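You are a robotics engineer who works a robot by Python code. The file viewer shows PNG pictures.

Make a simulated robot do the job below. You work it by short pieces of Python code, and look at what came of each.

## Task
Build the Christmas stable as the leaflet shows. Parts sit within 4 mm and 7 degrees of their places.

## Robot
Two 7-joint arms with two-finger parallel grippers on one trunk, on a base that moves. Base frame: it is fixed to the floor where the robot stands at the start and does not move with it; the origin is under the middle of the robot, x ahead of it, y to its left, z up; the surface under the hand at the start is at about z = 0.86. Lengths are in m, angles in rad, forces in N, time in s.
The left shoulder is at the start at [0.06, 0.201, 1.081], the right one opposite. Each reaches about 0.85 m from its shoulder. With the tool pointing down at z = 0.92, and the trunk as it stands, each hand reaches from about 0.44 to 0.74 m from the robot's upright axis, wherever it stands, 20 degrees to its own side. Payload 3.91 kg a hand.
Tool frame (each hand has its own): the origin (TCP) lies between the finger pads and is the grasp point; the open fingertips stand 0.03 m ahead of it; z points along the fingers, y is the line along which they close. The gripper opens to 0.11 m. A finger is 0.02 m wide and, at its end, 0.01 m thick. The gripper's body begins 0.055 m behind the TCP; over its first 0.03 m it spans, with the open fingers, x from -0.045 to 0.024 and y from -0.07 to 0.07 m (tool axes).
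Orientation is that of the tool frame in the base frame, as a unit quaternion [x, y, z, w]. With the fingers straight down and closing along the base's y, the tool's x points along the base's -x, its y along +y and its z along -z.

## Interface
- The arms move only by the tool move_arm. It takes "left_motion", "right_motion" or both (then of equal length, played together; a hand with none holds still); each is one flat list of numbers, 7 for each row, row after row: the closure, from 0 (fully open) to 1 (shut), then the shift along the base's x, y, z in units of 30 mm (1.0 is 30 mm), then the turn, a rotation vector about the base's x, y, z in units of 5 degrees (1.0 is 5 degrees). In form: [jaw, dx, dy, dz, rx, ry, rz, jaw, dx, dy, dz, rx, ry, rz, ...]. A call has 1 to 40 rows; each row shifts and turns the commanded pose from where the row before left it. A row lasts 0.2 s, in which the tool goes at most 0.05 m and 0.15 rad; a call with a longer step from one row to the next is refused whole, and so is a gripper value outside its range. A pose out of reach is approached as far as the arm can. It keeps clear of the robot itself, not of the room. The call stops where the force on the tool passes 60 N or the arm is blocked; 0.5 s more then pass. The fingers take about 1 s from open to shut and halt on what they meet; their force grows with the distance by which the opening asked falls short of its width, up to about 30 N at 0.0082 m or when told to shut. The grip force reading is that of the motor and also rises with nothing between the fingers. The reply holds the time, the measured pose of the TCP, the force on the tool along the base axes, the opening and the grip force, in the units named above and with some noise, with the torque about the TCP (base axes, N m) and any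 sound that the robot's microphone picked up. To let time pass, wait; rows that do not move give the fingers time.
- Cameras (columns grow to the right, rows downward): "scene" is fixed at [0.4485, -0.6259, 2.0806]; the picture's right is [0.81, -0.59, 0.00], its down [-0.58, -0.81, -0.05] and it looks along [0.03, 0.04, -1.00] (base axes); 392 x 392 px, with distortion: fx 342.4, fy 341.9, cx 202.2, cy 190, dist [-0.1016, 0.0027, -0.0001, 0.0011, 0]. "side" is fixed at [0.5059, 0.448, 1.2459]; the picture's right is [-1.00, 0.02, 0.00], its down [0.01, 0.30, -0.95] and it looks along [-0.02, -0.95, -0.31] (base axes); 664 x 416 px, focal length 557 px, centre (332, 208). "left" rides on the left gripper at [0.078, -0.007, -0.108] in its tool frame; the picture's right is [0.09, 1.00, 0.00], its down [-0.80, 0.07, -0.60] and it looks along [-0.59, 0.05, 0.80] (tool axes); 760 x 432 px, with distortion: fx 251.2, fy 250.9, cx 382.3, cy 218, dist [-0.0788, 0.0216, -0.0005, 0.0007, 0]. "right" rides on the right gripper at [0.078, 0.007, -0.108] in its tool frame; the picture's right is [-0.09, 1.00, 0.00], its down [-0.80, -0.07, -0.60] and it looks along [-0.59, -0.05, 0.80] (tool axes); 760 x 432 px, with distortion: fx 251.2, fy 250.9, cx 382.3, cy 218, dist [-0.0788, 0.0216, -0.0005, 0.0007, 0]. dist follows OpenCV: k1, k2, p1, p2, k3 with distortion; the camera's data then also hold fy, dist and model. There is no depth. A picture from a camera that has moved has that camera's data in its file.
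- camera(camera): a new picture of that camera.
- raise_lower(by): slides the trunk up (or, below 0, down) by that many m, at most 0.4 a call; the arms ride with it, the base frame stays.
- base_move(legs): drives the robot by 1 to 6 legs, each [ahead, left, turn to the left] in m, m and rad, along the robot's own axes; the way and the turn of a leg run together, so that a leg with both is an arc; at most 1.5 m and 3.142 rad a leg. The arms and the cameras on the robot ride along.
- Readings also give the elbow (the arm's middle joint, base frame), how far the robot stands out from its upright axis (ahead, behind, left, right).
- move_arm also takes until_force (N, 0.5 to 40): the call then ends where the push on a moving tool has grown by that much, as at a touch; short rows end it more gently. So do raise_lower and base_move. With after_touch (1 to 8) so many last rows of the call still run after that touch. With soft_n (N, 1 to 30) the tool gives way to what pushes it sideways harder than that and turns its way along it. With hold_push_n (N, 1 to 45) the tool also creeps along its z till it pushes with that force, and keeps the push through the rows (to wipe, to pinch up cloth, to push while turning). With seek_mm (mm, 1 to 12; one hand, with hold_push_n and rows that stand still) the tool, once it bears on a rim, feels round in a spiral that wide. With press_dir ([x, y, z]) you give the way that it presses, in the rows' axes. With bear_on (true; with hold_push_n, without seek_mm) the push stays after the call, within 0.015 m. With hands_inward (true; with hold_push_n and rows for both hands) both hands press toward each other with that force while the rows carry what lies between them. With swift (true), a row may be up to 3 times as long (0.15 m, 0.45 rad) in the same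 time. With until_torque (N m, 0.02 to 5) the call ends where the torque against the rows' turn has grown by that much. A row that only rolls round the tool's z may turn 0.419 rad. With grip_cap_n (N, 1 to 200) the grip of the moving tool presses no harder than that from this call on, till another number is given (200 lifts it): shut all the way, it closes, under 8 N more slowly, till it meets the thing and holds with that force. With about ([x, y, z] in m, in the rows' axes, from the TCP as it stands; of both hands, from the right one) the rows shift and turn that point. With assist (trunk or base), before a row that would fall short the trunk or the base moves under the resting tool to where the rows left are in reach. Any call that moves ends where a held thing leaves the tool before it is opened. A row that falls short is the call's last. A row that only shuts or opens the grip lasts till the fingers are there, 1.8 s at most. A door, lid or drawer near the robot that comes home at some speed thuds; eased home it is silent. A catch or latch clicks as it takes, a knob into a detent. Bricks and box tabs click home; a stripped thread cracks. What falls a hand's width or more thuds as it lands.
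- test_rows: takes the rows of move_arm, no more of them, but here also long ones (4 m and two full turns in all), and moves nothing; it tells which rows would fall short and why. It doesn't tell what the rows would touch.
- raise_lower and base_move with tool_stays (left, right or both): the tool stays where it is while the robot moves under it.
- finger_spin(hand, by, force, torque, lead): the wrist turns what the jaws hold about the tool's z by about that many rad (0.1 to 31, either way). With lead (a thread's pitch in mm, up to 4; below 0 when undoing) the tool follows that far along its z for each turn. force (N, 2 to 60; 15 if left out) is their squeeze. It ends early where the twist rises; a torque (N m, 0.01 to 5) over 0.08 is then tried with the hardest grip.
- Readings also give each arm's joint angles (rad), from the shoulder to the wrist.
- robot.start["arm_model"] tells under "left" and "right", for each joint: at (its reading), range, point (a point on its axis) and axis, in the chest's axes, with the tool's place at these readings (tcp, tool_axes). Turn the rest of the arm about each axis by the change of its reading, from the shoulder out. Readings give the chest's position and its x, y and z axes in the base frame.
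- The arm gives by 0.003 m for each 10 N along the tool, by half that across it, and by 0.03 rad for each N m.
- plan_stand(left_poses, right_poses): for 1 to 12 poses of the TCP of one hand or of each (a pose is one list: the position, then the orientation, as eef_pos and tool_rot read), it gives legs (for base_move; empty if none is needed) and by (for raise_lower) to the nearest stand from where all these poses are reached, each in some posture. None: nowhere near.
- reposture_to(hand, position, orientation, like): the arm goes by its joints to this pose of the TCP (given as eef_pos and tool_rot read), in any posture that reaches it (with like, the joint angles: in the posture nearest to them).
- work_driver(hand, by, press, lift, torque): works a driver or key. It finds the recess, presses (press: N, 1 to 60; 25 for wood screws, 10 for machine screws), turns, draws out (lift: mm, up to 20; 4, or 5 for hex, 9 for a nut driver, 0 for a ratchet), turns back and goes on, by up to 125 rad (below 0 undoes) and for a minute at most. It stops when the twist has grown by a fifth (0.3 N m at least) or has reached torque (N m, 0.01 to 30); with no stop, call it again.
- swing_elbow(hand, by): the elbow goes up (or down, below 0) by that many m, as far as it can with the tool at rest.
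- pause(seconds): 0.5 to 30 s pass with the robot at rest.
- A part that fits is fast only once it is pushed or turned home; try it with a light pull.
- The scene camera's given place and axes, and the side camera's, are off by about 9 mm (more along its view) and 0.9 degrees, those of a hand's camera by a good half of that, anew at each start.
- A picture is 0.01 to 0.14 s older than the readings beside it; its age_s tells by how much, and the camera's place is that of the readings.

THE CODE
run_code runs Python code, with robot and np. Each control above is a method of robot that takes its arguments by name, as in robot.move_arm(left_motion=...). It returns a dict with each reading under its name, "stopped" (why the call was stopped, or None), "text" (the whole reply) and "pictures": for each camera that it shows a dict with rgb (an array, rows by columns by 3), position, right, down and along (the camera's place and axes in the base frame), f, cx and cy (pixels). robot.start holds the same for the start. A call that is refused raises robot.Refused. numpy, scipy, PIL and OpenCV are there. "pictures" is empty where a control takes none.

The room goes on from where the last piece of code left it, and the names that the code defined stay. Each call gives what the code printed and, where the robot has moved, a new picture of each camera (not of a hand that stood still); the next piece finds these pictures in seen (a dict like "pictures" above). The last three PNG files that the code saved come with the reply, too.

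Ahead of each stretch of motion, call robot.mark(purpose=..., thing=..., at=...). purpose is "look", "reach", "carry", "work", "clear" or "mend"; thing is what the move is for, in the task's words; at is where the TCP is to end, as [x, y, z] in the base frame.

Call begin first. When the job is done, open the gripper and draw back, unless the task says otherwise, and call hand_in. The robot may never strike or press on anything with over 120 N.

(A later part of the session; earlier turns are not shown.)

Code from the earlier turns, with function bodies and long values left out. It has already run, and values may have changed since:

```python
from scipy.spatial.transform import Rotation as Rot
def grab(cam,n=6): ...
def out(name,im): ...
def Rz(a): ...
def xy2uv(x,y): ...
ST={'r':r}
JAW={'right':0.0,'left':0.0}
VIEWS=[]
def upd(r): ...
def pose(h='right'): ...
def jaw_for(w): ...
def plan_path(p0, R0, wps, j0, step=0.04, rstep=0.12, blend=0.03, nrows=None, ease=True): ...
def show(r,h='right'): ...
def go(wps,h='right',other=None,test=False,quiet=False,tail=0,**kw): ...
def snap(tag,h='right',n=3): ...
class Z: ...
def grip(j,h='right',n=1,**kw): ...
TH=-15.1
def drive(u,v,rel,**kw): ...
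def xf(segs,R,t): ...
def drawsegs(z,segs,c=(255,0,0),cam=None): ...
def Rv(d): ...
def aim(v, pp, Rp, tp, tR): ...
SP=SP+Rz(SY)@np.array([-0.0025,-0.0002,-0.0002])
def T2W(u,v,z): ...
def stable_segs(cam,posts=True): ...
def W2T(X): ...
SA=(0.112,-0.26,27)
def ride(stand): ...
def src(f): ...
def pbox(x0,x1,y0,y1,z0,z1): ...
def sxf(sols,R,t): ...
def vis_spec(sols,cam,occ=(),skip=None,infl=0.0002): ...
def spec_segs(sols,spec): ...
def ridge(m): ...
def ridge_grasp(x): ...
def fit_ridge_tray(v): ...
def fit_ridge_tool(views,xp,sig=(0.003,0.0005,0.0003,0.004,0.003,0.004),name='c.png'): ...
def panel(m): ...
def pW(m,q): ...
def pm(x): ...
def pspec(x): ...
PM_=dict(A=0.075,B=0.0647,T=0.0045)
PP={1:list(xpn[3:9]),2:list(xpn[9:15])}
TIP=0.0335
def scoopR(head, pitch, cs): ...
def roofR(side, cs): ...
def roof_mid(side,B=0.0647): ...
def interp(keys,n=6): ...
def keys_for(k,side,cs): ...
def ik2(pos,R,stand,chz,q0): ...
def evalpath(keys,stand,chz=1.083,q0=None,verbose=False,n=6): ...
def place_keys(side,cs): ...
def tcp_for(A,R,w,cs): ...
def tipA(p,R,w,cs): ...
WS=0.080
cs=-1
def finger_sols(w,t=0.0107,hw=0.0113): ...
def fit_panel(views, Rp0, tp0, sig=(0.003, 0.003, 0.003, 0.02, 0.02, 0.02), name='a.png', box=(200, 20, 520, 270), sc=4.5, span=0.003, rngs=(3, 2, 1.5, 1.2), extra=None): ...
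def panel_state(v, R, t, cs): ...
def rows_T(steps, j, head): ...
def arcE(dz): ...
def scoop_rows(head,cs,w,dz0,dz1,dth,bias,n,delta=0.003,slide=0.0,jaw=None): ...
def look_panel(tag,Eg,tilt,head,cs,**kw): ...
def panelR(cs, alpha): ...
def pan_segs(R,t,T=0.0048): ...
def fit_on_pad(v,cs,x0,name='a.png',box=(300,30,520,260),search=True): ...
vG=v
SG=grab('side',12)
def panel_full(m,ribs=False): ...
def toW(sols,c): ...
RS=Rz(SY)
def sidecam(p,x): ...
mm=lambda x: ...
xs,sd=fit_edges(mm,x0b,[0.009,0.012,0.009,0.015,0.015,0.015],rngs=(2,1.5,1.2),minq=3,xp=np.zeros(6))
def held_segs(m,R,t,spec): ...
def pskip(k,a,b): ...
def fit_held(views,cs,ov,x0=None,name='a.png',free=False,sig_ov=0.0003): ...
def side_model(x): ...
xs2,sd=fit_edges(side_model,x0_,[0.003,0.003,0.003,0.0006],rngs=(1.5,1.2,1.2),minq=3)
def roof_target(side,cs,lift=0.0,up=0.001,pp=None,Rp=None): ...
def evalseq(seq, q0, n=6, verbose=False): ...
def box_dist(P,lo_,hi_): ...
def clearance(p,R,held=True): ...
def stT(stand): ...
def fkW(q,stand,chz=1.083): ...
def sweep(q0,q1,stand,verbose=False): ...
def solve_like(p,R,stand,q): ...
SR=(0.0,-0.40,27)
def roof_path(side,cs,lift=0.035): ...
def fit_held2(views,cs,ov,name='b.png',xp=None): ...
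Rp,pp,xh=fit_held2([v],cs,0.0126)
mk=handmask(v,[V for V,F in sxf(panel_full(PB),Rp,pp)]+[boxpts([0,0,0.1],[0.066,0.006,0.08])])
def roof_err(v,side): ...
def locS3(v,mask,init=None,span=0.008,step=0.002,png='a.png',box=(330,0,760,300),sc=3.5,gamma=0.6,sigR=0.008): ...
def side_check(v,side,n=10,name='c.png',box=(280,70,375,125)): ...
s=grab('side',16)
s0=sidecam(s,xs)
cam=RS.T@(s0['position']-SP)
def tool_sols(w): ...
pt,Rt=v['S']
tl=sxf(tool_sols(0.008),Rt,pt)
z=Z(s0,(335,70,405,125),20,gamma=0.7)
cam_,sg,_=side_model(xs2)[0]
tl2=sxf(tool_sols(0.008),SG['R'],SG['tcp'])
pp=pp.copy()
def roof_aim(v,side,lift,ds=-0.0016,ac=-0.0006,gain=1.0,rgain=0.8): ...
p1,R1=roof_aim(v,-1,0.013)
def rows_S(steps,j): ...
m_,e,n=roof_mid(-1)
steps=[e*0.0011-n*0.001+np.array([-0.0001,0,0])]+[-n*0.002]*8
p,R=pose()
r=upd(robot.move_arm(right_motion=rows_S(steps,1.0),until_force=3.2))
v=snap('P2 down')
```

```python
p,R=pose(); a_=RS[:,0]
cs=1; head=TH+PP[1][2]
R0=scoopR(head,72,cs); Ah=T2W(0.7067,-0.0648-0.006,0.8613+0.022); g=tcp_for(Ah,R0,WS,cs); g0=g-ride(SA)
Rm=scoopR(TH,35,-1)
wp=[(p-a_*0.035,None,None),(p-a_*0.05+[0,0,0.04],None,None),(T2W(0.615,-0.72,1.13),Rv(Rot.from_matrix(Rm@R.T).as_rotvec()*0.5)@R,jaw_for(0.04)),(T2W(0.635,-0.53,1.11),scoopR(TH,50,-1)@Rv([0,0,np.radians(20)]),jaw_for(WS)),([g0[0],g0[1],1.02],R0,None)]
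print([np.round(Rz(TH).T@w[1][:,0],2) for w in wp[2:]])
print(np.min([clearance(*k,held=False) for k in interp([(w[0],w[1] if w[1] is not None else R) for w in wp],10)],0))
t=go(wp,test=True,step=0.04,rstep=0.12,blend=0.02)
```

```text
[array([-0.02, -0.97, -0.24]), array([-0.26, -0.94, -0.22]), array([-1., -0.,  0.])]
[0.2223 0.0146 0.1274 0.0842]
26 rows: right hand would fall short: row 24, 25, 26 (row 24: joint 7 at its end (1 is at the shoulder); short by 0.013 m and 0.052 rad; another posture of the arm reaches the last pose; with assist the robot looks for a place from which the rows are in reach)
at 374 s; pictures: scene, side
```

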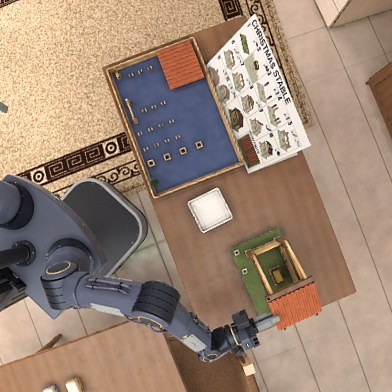

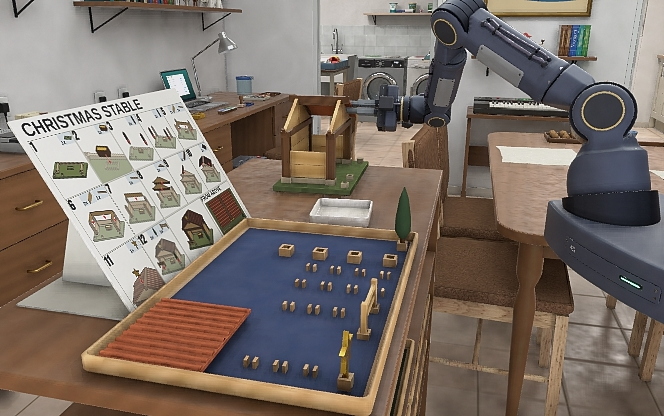

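```python
b=ST['r']['robot x, y, heading']; SRn=(*xy2uv(*b[:2]),np.degrees(b[2])-TH); qn=np.array(ST['r']['right_joint angles'])
for back,up,lf in ((0.05,0.05,0.0),(0.06,0.09,0.04),(0.07,0.11,0.1)):
    pb=p-a_*back+[0,0,up]+RS[:,1]*lf
    err,mar,jump,Q=evalseq([(SRn,[(pb,R)])],qn,n=6); q1=Q[-1]
    for zz in (1.02,1.06):
        q2,e=solve_like([g0[0],g0[1],zz],R0,SRn,[-0.1,0.7,0,1.3,-0.1,0.9,0.5])
        Cs=[];Pp=[]
        for a in np.linspace(0,1,31):
            pk,Rk=fkW(q1+(q2-q1)*a,SRn); Cs.append(clearance(pk,Rk,held=False)); Pp.append(pk)
        Pp=np.array(Pp); d=Pp[-1]-Pp[0]; tt=np.clip((Pp-Pp[0])@d/(d@d),0,1)
        print((back,up,lf),zz,np.round(q1,2),np.round(q2,2),np.round(np.min(Cs,0),3),'dev %.2f'%np.linalg.norm(Pp-Pp[0]-tt[:,None]*d,axis=1).max(),'sink %.3f'%(min(Pp[0,2],Pp[-1,2])-Pp[:,2].min()))
print(np.round([W2T(x) for x in Pp[::3]],3))
```

```text
(0.05, 0.05, 0.0) 1.02 [ 0.69  0.58 -0.95  1.68 -0.84 -1.46 -0.29] [-0.21  0.89 -0.01  1.05 -0.1   1.09  0.68] [0.017 0.    0.113 0.079] dev 0.23 sink 0.034
(0.05, 0.05, 0.0) 1.06 [ 0.69  0.58 -0.95  1.68 -0.84 -1.46 -0.29] [-0.23  0.86 -0.01  0.98 -0.1   1.19  0.7 ] [0.02  0.    0.137 0.102] dev 0.23 sink 0.047
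(0.06, 0.09, 0.04) 1.02 [ 0.52  0.4  -1.    1.83 -0.92 -1.35 -0.34] [-0.21  0.89 -0.01  1.05 -0.1   1.09  0.68] [0.037 0.007 0.114 0.094] dev 0.21 sink 0.017
(0.06, 0.09, 0.04) 1.06 [ 0.52  0.4  -1.    1.83 -0.92 -1.35 -0.34] [-0.23  0.86 -0.01  0.98 -0.1   1.19  0.7 ] [0.043 0.012 0.139 0.126] dev 0.22 sink 0.026
(0.07, 0.11, 0.1) 1.02 [ 0.3   0.18 -1.    2.01 -0.94 -1.16 -0.5 ] [-0.21  0.89 -0.01  1.05 -0.1   1.09  0.68] [0.072 0.062 0.115 0.105] dev 0.19 sink 0.005
(0.07, 0.11, 0.1) 1.06 [ 0.3   0.18 -1.    2.01 -0.94 -1.16 -0.5 ] [-0.23  0.86 -0.01  0.98 -0.1   1.19  0.7 ] [0.078 0.065 0.141 0.14 ] dev 0.19 sink 0.010
[[ 0.588 -0.783  1.148]
 [ 0.645 -0.761  1.136]
 [ 0.695 -0.727  1.124]
 [ 0.736 -0.68   1.112]
 [ 0.764 -0.62   1.098]
 [ 0.778 -0.551  1.084]
 [ 0.776 -0.474  1.07 ]
 [ 0.755 -0.393  1.058]
 [ 0.716 -0.313  1.051]
 [ 0.661 -0.24   1.051]
 [ 0.593 -0.178  1.06 ]]
at 374 s; pictures: none, as the robot has not moved
```

```python
p,R=pose(); a_=RS[:,0]; print(p,g,g0,head,cs)
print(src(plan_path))
wps_pull=[(p-a_*0.040,R,jaw_for(0.018)),(p-a_*0.06+[0,0,0.055],R,jaw_for(0.05))]
Rm=Rv(Rot.from_matrix(R@scoopR(TH,32,-1).T).as_rotvec()*0.65)@scoopR(TH,32,-1)
for name,mid in [('rev cs-1',[(T2W(0.635,-0.72,1.16),Rm,None),(T2W(0.655,-0.53,1.125),scoopR(TH,32,-1),None)])]:
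    t=go(wps_pull+mid,test=True)
print(np.round(R,2)); print(np.round(R0,2)); print(np.round(scoopR(TH,32,-1),2))
```

```text
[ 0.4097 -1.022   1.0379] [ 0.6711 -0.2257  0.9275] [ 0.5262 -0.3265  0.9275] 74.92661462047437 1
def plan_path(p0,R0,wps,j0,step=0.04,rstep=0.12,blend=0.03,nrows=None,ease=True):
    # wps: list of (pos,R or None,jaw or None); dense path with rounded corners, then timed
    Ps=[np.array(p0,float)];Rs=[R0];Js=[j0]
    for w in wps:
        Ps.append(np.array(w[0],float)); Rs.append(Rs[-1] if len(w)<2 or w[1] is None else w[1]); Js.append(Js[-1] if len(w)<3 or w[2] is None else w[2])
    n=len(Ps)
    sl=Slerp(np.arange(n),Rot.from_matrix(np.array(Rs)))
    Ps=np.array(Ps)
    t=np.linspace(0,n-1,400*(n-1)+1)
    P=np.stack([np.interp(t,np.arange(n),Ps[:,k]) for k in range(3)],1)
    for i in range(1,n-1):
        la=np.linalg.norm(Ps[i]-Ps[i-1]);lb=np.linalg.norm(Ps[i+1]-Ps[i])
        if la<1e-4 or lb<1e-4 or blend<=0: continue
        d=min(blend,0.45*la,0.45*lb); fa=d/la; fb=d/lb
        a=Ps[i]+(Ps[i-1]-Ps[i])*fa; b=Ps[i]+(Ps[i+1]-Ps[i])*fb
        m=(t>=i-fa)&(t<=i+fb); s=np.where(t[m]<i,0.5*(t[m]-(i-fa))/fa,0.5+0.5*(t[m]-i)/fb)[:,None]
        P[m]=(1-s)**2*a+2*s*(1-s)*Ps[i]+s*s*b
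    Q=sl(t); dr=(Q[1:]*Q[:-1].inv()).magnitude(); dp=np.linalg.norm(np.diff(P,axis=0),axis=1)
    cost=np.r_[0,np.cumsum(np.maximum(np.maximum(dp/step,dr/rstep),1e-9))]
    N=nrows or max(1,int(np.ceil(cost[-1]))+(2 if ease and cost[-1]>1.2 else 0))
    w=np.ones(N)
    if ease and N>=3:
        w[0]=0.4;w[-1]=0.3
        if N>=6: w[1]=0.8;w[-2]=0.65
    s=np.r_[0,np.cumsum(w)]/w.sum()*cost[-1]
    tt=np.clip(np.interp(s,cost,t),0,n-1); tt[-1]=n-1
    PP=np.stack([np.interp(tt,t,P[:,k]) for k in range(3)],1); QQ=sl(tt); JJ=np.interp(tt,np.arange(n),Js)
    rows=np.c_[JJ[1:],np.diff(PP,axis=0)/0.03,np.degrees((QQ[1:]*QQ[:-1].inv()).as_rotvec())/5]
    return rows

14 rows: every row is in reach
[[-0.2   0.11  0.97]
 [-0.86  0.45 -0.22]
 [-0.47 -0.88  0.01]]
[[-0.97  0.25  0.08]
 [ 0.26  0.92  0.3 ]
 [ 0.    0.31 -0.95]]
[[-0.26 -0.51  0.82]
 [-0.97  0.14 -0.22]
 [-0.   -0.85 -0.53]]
at 374 s; pictures: scene, side
```

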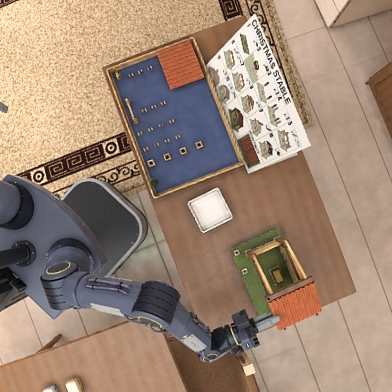

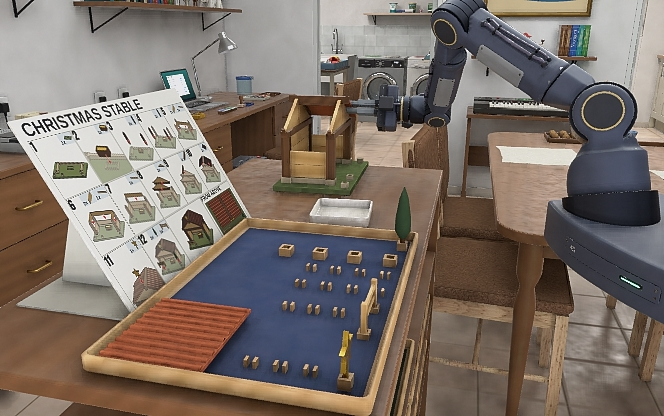

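```python
q0=ST['r']['right_joint angles']
gh=np.array([g0[0],g0[1],1.03])
cands={
 'A':[(T2W(0.635,-0.72,1.16),Rm,None),(T2W(0.655,-0.53,1.125),scoopR(TH,32,-1),jaw_for(WS)),(gh,R0,None)],
 'B':[(T2W(0.635,-0.72,1.16),Rm,None),(T2W(0.655,-0.53,1.125),scoopR(TH,32,-1),jaw_for(WS)),(T2W(0.63,-0.38,1.06),scoopR(TH,72,-1),None),(gh,R0,None)],
}
print(W2T(gh))
for k,c in cands.items():
    t=go(wps_pull+c,test=True)
    e,m,d,Q=evalseq([(SR,[(w[0],w[1]) for w in wps_pull+c])],q0,n=8); print(k,e,np.round(m,2),d,np.round(Q[-1],2))
    print(np.round(Q[7::8],2))
```

```text
[ 0.593  -0.1782  1.03  ]
30 rows: every row is in reach
A 0.0002751130624410965 [1.28 0.86 0.88 0.65 1.77 0.51 0.23] 0.5999845139624025 [-0.7   1.2  -1.3   1.03  1.09  1.39  0.17]
[[ 0.75  0.71 -0.87  1.66 -0.75 -1.49 -0.36]
 [ 0.78  0.52 -0.82  1.72 -0.9  -1.42 -0.35]
 [ 0.38  0.07 -0.64  1.95 -0.99 -0.71 -0.65]
 [-0.33  0.11 -0.68  1.96  1.08 -0.23 -2.77]
 [-0.75  1.19 -1.4   1.11  1.01  1.37 -0.06]]
34 rows: every row is in reach
B 0.0002751130624410965 [1.32 0.92 0.99 0.65 1.79 0.51 0.23] 0.5999845139624025 [-0.67  1.14 -1.16  1.03  0.95  1.32  0.22]
[[ 0.75  0.71 -0.87  1.66 -0.75 -1.49 -0.36]
 [ 0.78  0.52 -0.82  1.72 -0.9  -1.42 -0.35]
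 [ 0.38  0.07 -0.64  1.95 -0.99 -0.71 -0.65]
 [-0.33  0.11 -0.68  1.96  1.08 -0.23 -2.77]
 [-0.83  0.95 -1.48  1.52  0.72  0.92 -1.73]
 [-0.67  1.13 -1.19  1.05  0.91  1.35 -0.  ]]
at 374 s; pictures: scene, side
```

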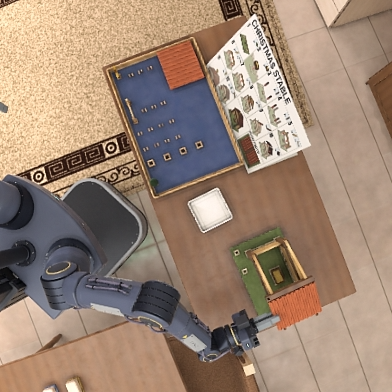

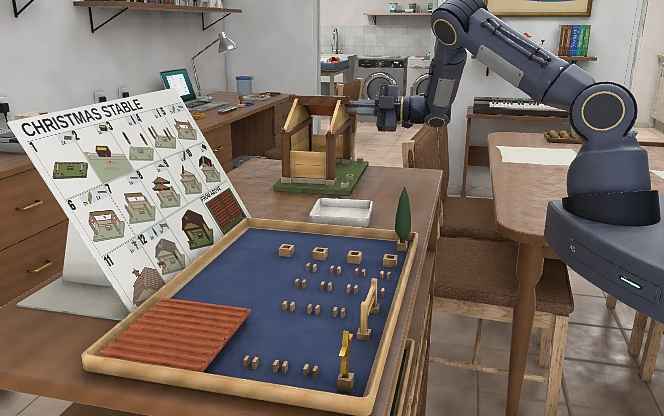

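```python
p,R=pose(); a_=RS[:,0]
robot.mark(purpose='clear',thing='right roof panel',at=[float(x) for x in p-a_*0.042])
r=grip(jaw_for(0.018))
r=go([(p-a_*0.042,R,jaw_for(0.018))],step=0.02)
v=snap('P2 released')
from PIL import Image
Image.fromarray(v['rgb']).resize((1520,864),Image.LANCZOS).save('a.png')
```

```text
right t 374.9 stop None pos [ 0.4101 -1.0219  1.0374] yaw 77.19 tilt [  1.5 -90.8] F [-0.25, -0.02, 0.39] T [-0.04, 0.04, 0.01] w 0.0183 g 0.1
   >> right joints allow a turn about the tool's z of: [3.491, -4.014]
right t 376.3 stop None pos [ 0.3686 -1.0137  1.039 ] yaw 77.53 tilt [  1.97 -91.61] F [0.2, -0.1, -1.0] T [0.02, -0.01, 0.01] w 0.0183 g 0.1
   >> right joints allow a turn about the tool's z of: [3.491, -4.014]
view 113 P2 released cam in tool [ 0.0798  0.0058 -0.1072]
at 376 s; pictures: scene, right, side, a.png
```

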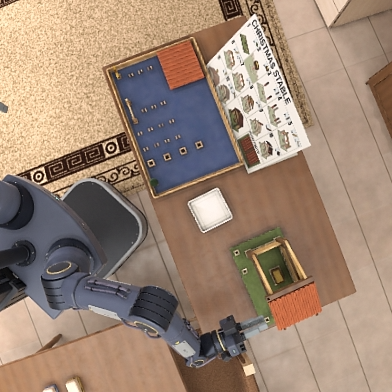

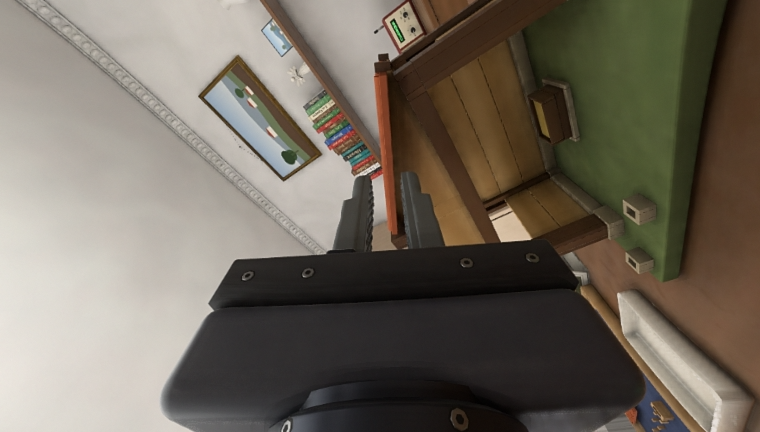

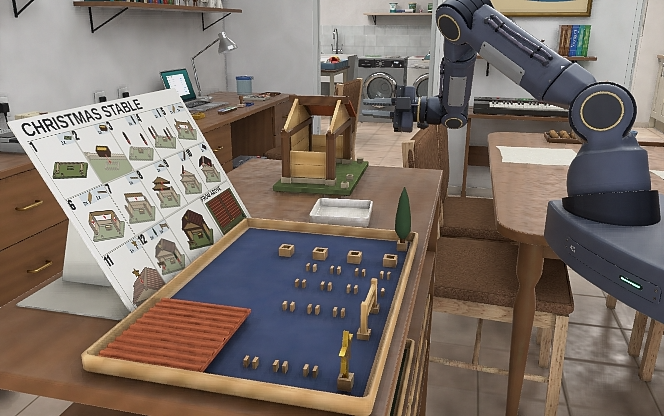

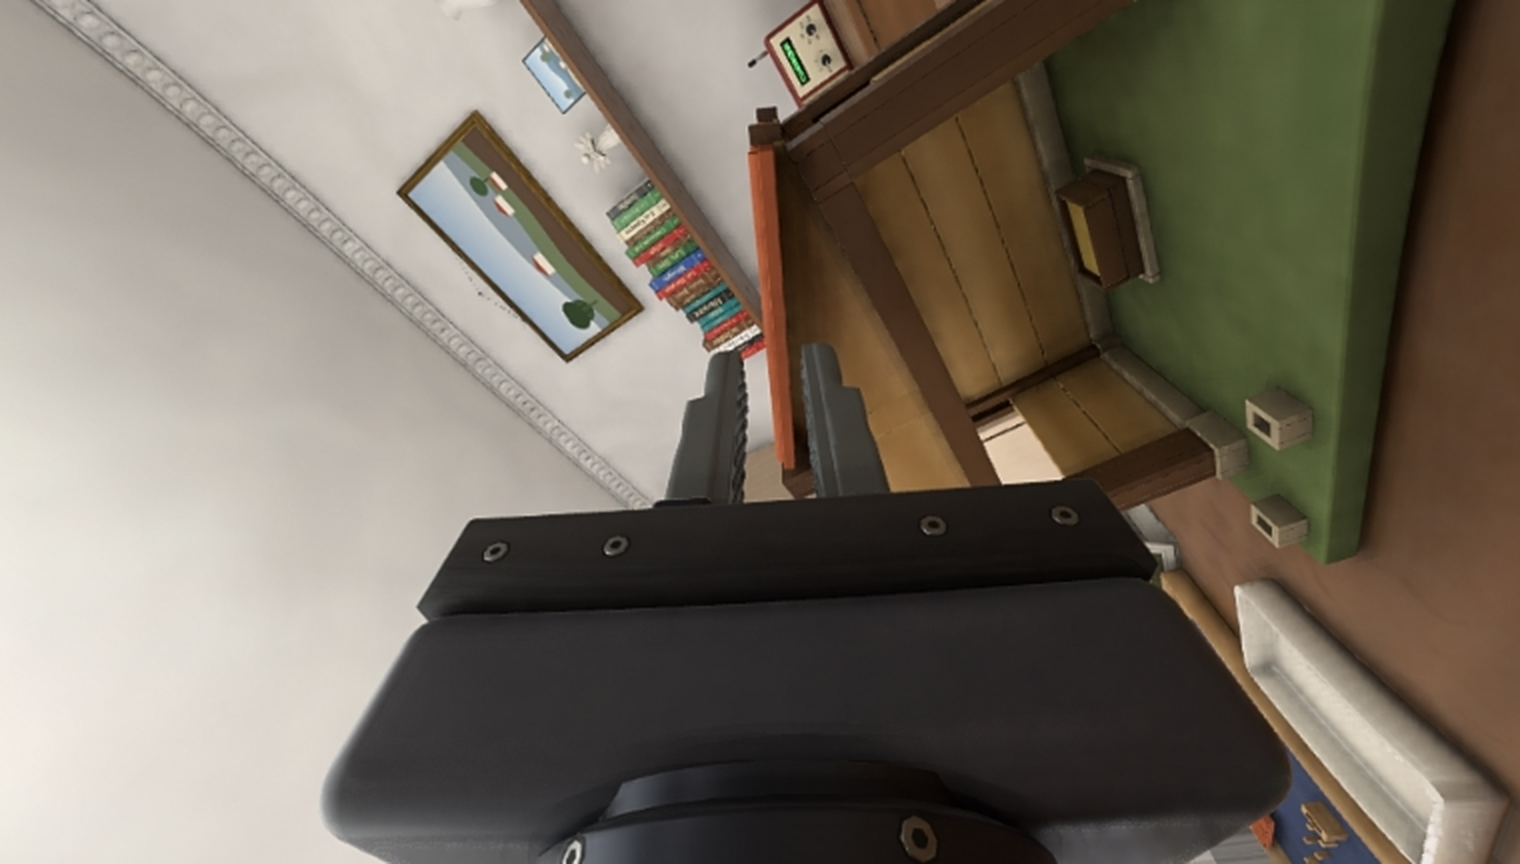

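```python
p,R=pose()
wps=[(p-a_*0.018+[0,0,0.065],R,jaw_for(0.04)),(T2W(0.635,-0.72,1.16),Rm,None),(T2W(0.655,-0.53,1.125),scoopR(TH,32,-1),jaw_for(WS)),(gh,R0,None)]
t=go(wps,test=True)
C=np.array([clearance(pi,Ri,False) for pi,Ri in interp([(p,R)]+[(w[0],w[1]) for w in wps],8)])
print(np.round(C,3)); print(C.min(0))
```

```text
30 rows: every row is in reach
[[0.431 0.022 0.443 0.084]
 [0.435 0.026 0.443 0.092]
 [0.439 0.031 0.444 0.1  ]
 [0.443 0.038 0.444 0.109]
 [0.446 0.044 0.445 0.117]
 [0.45  0.051 0.446 0.125]
 [0.454 0.058 0.447 0.133]
 [0.458 0.065 0.449 0.141]
 [0.462 0.072 0.45  0.149]
 [0.449 0.066 0.433 0.158]
 [0.435 0.06  0.416 0.167]
 [0.423 0.054 0.4   0.175]
 [0.411 0.06  0.384 0.183]
 [0.396 0.073 0.368 0.192]
 [0.38  0.087 0.354 0.2  ]
 [0.365 0.102 0.339 0.209]
 [0.349 0.116 0.326 0.218]
 [0.329 0.122 0.306 0.217]
 [0.31  0.128 0.286 0.216]
 [0.292 0.137 0.267 0.215]
 [0.274 0.148 0.248 0.215]
 [0.258 0.161 0.229 0.215]
 [0.243 0.176 0.211 0.215]
 [0.23  0.193 0.194 0.215]
 [0.218 0.212 0.178 0.215]
 [0.213 0.251 0.151 0.212]
 [0.214 0.292 0.137 0.197]
 [0.217 0.333 0.123 0.182]
 [0.221 0.361 0.128 0.168]
 [0.225 0.388 0.147 0.154]
 [0.229 0.419 0.15  0.141]
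 [0.227 0.455 0.141 0.13 ]
 [0.227 0.485 0.135 0.119]]
[0.2126 0.0217 0.1234 0.0842]
at 376 s; pictures: scene, side
```

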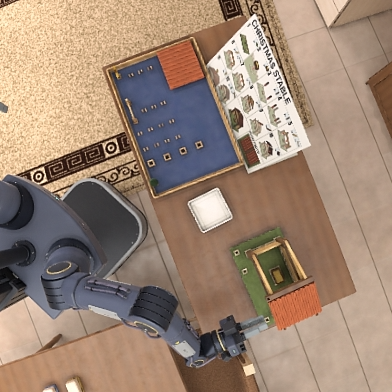

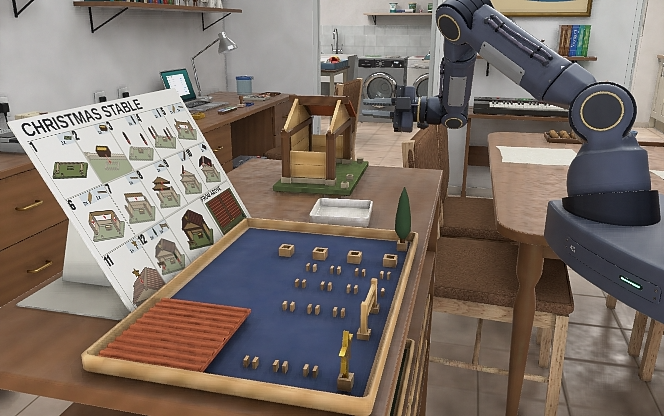

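```python
robot.mark(purpose='reach',thing='left roof panel',at=[float(x) for x in g])
r=go(wps,blend=0.05)
print(r['text']); print(np.round(r['right_joint angles'],2))
```

```text
right t 382.6 stop None pos [ 0.524  -0.3278  1.0297] yaw -14.63 tilt [17.77 -4.37] F [0.4, -0.1, -0.2] T [0.03, -0.03, 0.03] w 0.0794 g 0.1
   >> right joints allow a turn about the tool's z of: [2.793, -3.84]
time: 382.6
left_eef_pos: [0.1151, -0.0291, 1.1609]
left_tool_rot: [-0.356, 0.934, -0.001, 0.001]
left_wrist_force: [0.0, 0.7, -0.3]
left_wrist_torque: [0.05, 0.0, -0.03]
left_gripper_width: 0.1099
left_grip_force: 0.0
left_joint angles: [-0.494, -0.243, -0.424, 1.888, -0.44, 1.515, 0.639]
left_elbow: [-0.1894, -0.0486, 1.3798]
right_eef_pos: [0.524, -0.3278, 1.0297]
right_tool_rot: [0.126, 0.979, 0.158, 0.018]
right_wrist_force: [0.4, -0.1, -0.2]
right_wrist_torque: [0.03, -0.03, 0.03]
right_gripper_width: 0.0794
right_grip_force: 0.1
right_joint angles: [-0.412, 0.953, -0.426, 0.991, 0.281, 1.131, 0.51]
right_elbow: [0.2301, -0.4815, 1.3058]
right joints allow a turn about the tool's z of: [2.793, -3.84]
trunk travel left (down, up): [-0.528, 0.062]
robot x, y, heading: [-0.1045, -0.381, 0.202]
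stands out: [0.669, 0.289, 0.407, 0.302]
chest position: [-0.1117, -0.3956, 1.0857]
chest axes: [[0.9788, 0.205, 0.0061], [-0.205, 0.9787, 0.0071], [-0.0045, -0.0082, 1.0]]
[-0.41  0.95 -0.43  0.99  0.28  1.13  0.51]
at 383 s; pictures: scene, right, side
```

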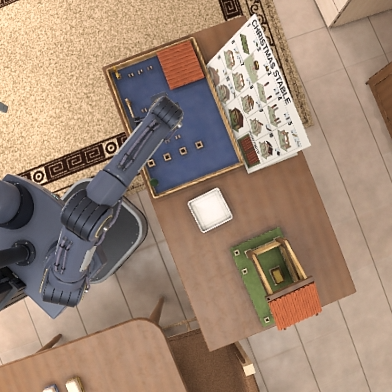

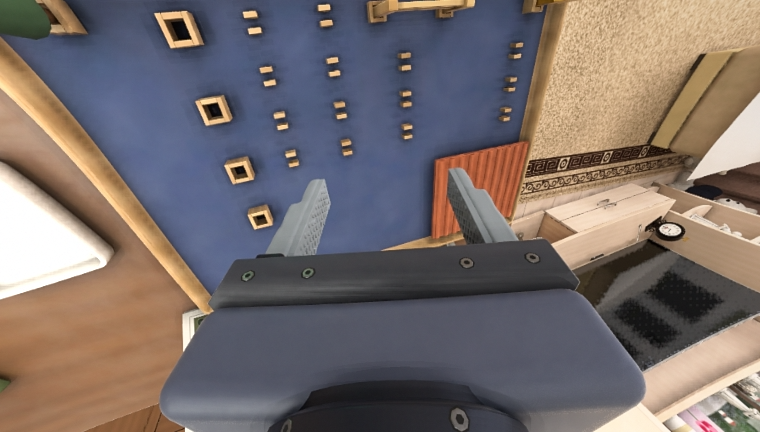

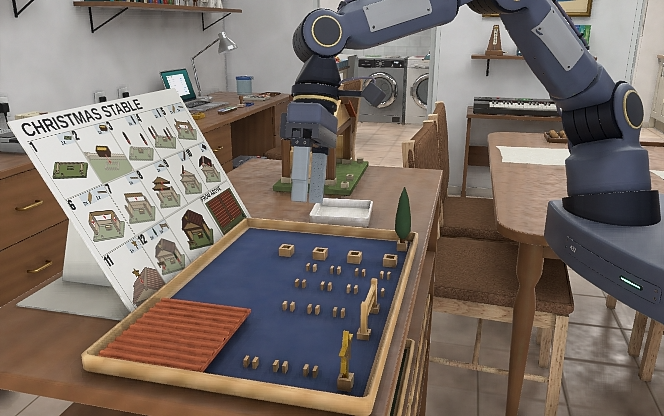

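```python
r=drive(*SA)
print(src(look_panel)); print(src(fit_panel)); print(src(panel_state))
t=go([(g,R0,jaw_for(WS))],test=True)
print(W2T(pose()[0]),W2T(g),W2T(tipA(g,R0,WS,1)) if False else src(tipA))
```

```text
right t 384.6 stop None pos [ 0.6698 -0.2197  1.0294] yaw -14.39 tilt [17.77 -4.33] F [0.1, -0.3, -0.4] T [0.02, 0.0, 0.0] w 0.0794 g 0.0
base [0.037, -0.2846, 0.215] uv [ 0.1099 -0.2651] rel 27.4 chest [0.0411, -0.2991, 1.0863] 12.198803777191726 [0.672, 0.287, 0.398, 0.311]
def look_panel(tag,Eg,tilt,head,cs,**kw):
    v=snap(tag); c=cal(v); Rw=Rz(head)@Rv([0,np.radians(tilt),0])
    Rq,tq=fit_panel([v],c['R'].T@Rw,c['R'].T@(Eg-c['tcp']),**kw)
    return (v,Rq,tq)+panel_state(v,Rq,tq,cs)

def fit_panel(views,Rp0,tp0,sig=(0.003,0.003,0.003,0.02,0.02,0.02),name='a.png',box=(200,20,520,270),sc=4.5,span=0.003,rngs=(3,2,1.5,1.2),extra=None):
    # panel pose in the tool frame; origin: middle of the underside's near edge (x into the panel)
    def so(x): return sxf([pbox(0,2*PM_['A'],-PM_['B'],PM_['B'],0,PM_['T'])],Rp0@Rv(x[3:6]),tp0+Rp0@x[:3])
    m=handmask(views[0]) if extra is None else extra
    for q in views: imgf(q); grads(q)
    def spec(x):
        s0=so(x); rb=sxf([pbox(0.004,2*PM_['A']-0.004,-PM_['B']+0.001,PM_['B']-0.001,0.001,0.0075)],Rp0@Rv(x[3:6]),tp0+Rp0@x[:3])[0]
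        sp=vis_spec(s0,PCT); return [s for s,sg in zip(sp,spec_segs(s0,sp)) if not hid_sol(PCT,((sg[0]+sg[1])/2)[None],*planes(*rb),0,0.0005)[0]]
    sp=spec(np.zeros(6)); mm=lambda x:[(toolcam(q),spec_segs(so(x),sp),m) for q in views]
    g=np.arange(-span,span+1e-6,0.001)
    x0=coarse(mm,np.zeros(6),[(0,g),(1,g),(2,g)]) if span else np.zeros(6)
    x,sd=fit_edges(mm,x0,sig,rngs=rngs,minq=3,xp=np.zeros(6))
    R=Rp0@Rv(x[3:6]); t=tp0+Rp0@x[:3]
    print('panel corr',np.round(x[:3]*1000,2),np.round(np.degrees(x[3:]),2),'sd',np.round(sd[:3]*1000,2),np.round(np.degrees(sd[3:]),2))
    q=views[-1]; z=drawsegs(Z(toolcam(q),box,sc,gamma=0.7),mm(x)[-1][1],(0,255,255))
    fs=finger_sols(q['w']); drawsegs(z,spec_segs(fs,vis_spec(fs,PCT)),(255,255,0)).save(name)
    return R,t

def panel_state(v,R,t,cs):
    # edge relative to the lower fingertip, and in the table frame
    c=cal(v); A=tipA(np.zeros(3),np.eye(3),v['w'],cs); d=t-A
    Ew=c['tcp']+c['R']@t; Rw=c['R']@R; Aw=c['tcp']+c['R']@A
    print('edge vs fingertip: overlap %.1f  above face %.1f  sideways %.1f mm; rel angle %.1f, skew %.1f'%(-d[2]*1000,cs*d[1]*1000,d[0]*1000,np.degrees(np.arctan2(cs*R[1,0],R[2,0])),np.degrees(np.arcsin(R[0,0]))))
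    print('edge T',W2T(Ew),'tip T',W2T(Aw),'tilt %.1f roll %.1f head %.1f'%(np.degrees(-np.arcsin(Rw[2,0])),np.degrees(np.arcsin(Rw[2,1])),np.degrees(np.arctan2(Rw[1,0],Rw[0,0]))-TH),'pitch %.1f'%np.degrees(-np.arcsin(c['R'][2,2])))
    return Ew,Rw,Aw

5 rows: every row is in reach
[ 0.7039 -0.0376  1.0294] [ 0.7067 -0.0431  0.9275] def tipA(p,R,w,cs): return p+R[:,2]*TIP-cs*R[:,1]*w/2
at 385 s; pictures: scene, right, left, side
```

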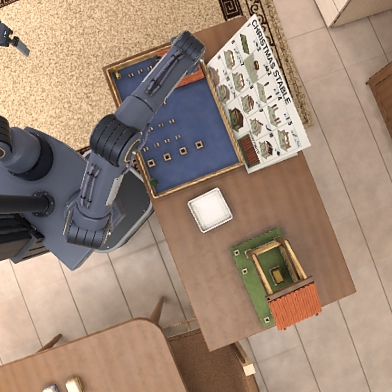

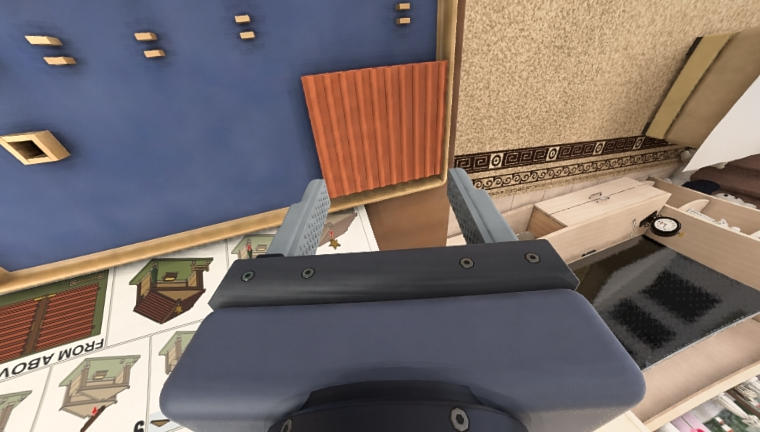

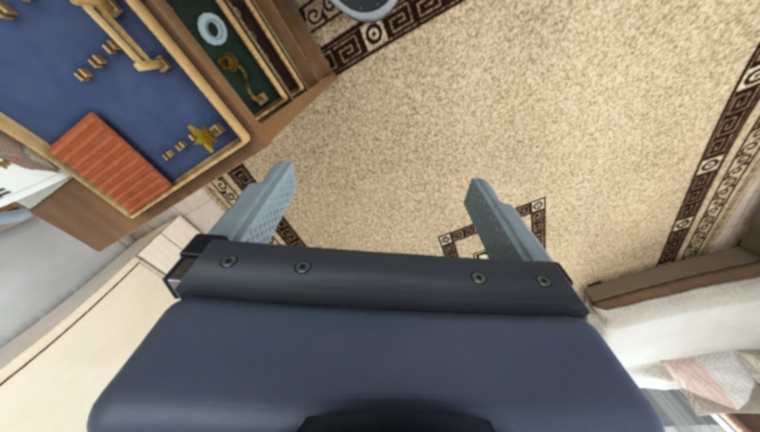

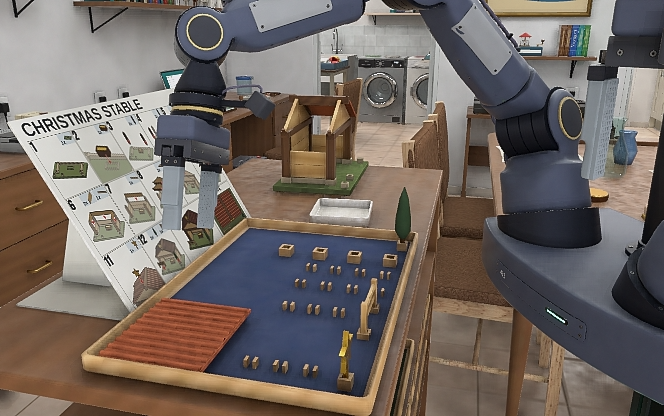

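```python
r=go([(g,R0,jaw_for(WS))],step=0.03)
print(W2T(tipA(*pose(),WS,1)),PP[1],PM_)
Eg=T2W(0.7067,-0.0648,0.8693)
v,Rq,tq,Ew,Rw,Aw=look_panel('P1 hover',Eg,0,head,1,box=(230,0,600,260),sc=4)
```

```text
right t 386.8 stop None pos [ 0.6693 -0.2267  0.9272] yaw -14.89 tilt [17.62 -4.62] F [0.4, -0.4, -0.9] T [0.01, 0.0, 0.01] w 0.0794 g 0.0
   >> right joints allow a turn about the tool's z of: [2.967, -4.014]
[ 0.7053 -0.072   0.8829] [np.float64(0.7067059109874148), np.float64(0.010190076981991167), np.float64(90.02661462047436), np.float64(0.8690354027665144), np.float64(0.0006216321740262731), np.float64(0.0024690639526062674)] {'A': 0.075, 'B': 0.0647, 'T': 0.0045}
view 114 P1 hover cam in tool [ 0.0765  0.0052 -0.1093]
n 424 med 0.26 in 0.94
panel corr [ 1.11 -0.02 -4.24] [-0.32 -0.89 -0.19] sd [0.13 0.11 1.18] [0.14 0.42 0.04]
edge vs fingertip: overlap -20.2  above face 3.0  sideways -0.6 mm; rel angle 72.7, skew -0.3
edge T [ 0.7067 -0.0637  0.8651] tip T [ 0.7062 -0.0729  0.8833] tilt -0.9 roll -0.3 head 89.8 pitch 71.8
at 387 s; pictures: scene, right, side, a.png
```

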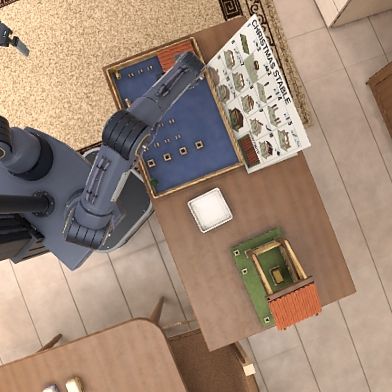

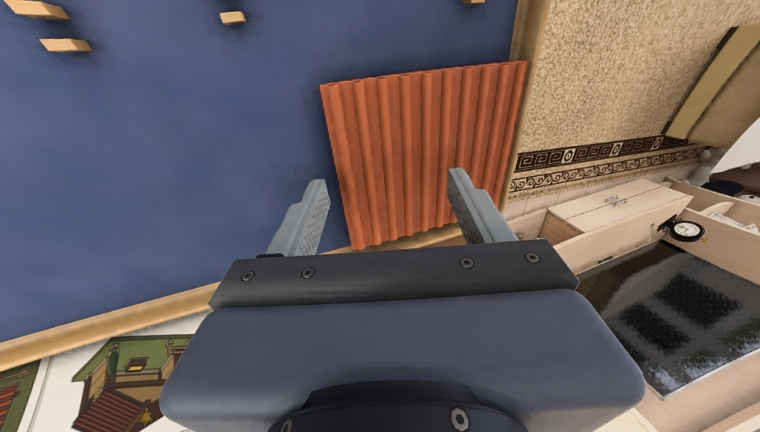

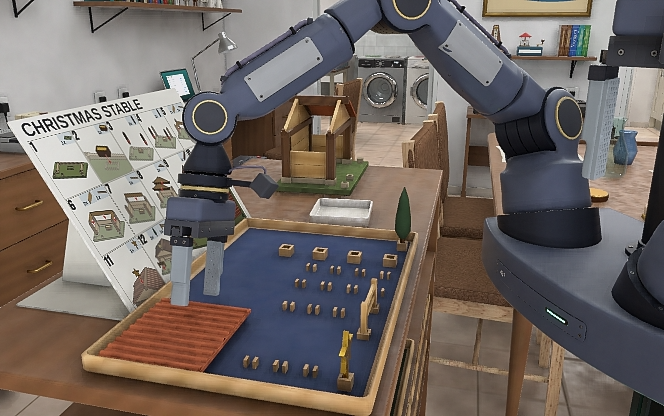

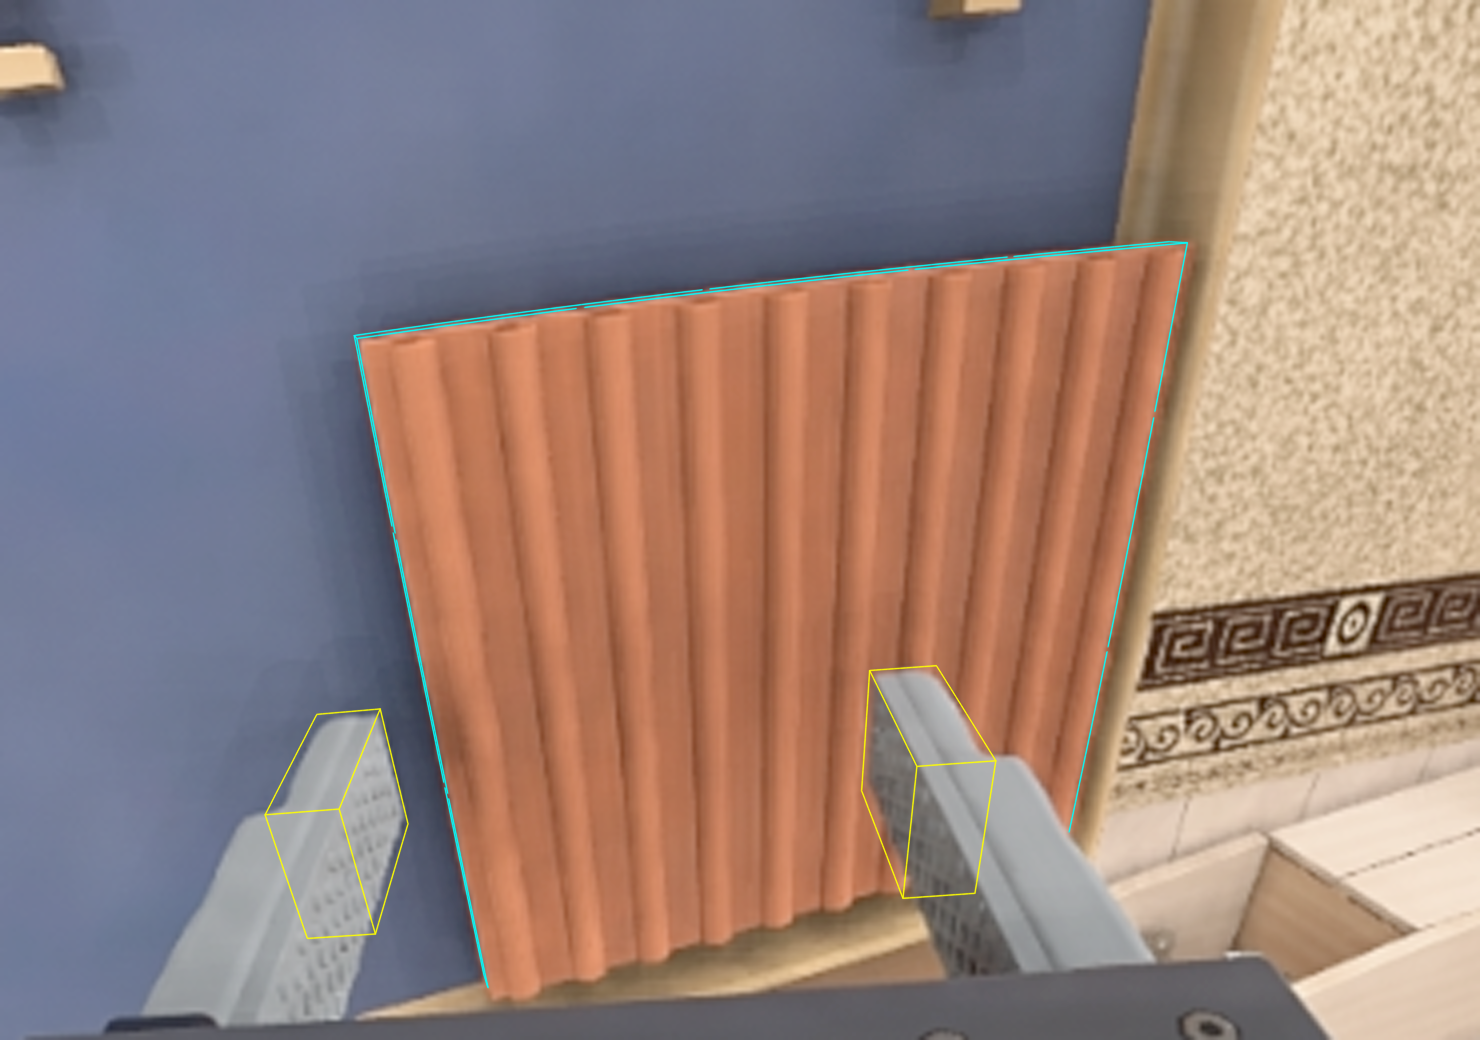

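```python
j=JAW['right']
rows=rows_T([(0.003,0,-0.006),(0.0015,0,-0.006),(0,0,-0.003),(0,0,-0.002),(0,0,-0.002),(0,0,-0.002),(0,0,-0.002),(0,0,-0.002),(0,0,0.0006)],j,head)
r=upd(robot.move_arm(right_motion=rows,until_force=3,after_touch=1)); show(r)
print(W2T(tipA(*pose(),WS,1)))
```

```text
right t 389.1 stop None pos [ 0.6711 -0.224   0.9097] yaw -14.78 tilt [17.62 -4.61] F [-0.3, 0.8, 0.5] T [-0.02, -0.01, 0.01] w 0.0794 g 0.1
   >> right joints allow a turn about the tool's z of: [2.967, -4.014]
   >> a touch in row 7; it went on from row 9
[ 0.7064 -0.069   0.8654]
at 389 s; pictures: scene, right, side
```

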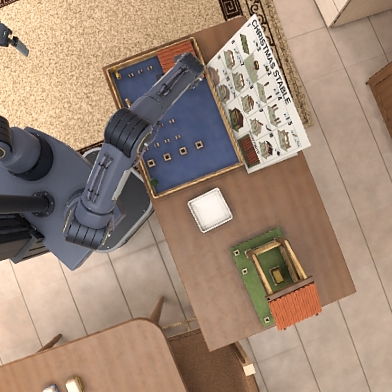

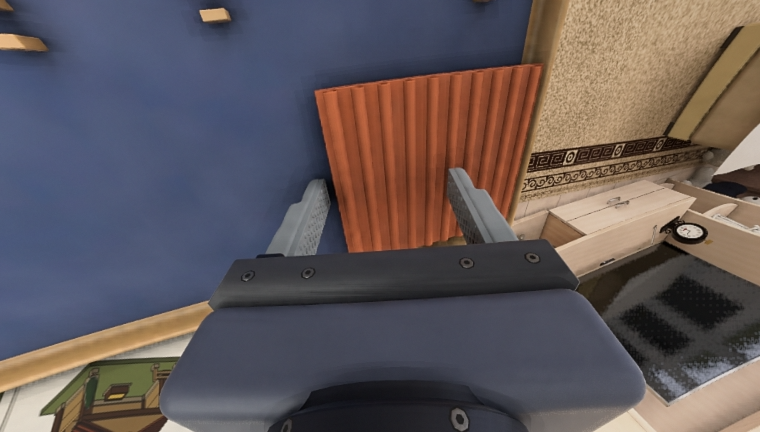

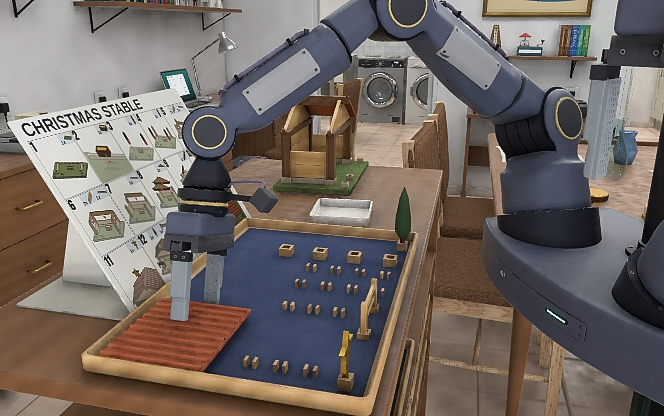

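```python
rows=rows_T([(0.003,0,0),(0.003,0,0)]+[(0.002,0,0)]*6,j,head)
r=upd(robot.move_arm(right_motion=rows,until_force=3)); show(r)
print(W2T(tipA(*pose(),WS,1)))
v,Rq,tq,Ew,Rw,Aw=look_panel('P1 at rim',T2W(0.7067,-0.061,0.8693),0,head,1,box=(230,0,600,260),sc=4)
```

```text
right t 390.6 stop stopped in row 5 (right hand): the force on the tool changed by as much as was asked; the commanded pose now lies on the row's line, as far along as the tool got pos [ 0.6728 -0.2149  0.9095] yaw -14.78 tilt [17.62 -4.61] F [0.2, 0.7, -0.1] T [-0.01, 0.0, 0.0] w 0.0794 g 0.2
   >> right joints allow a turn about the tool's z of: [2.793, -4.014]
   >> stopped in row 5 (right hand): the force on the tool changed by as much as was asked; the commanded pose now lies on the row's line, as far along as the tool got
[ 0.7057 -0.0597  0.8652]
view 115 P1 at rim cam in tool [ 0.0775  0.0057 -0.1083]
n 386 med 0.27 in 0.84
panel corr [-0.44 -0.56  2.38] [-1.32 -0.67  0.15] sd [0.07 0.13 1.12] [0.16 0.42 0.05]
edge vs fingertip: overlap 6.4  above face 0.9  sideways -1.2 mm; rel angle 72.5, skew -0.1
edge T [ 0.7073 -0.0614  0.8717] tip T [ 0.7061 -0.0603  0.8653] tilt -0.7 roll -1.3 head 90.2 pitch 71.9
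at 391 s; pictures: scene, right, side, a.png
```

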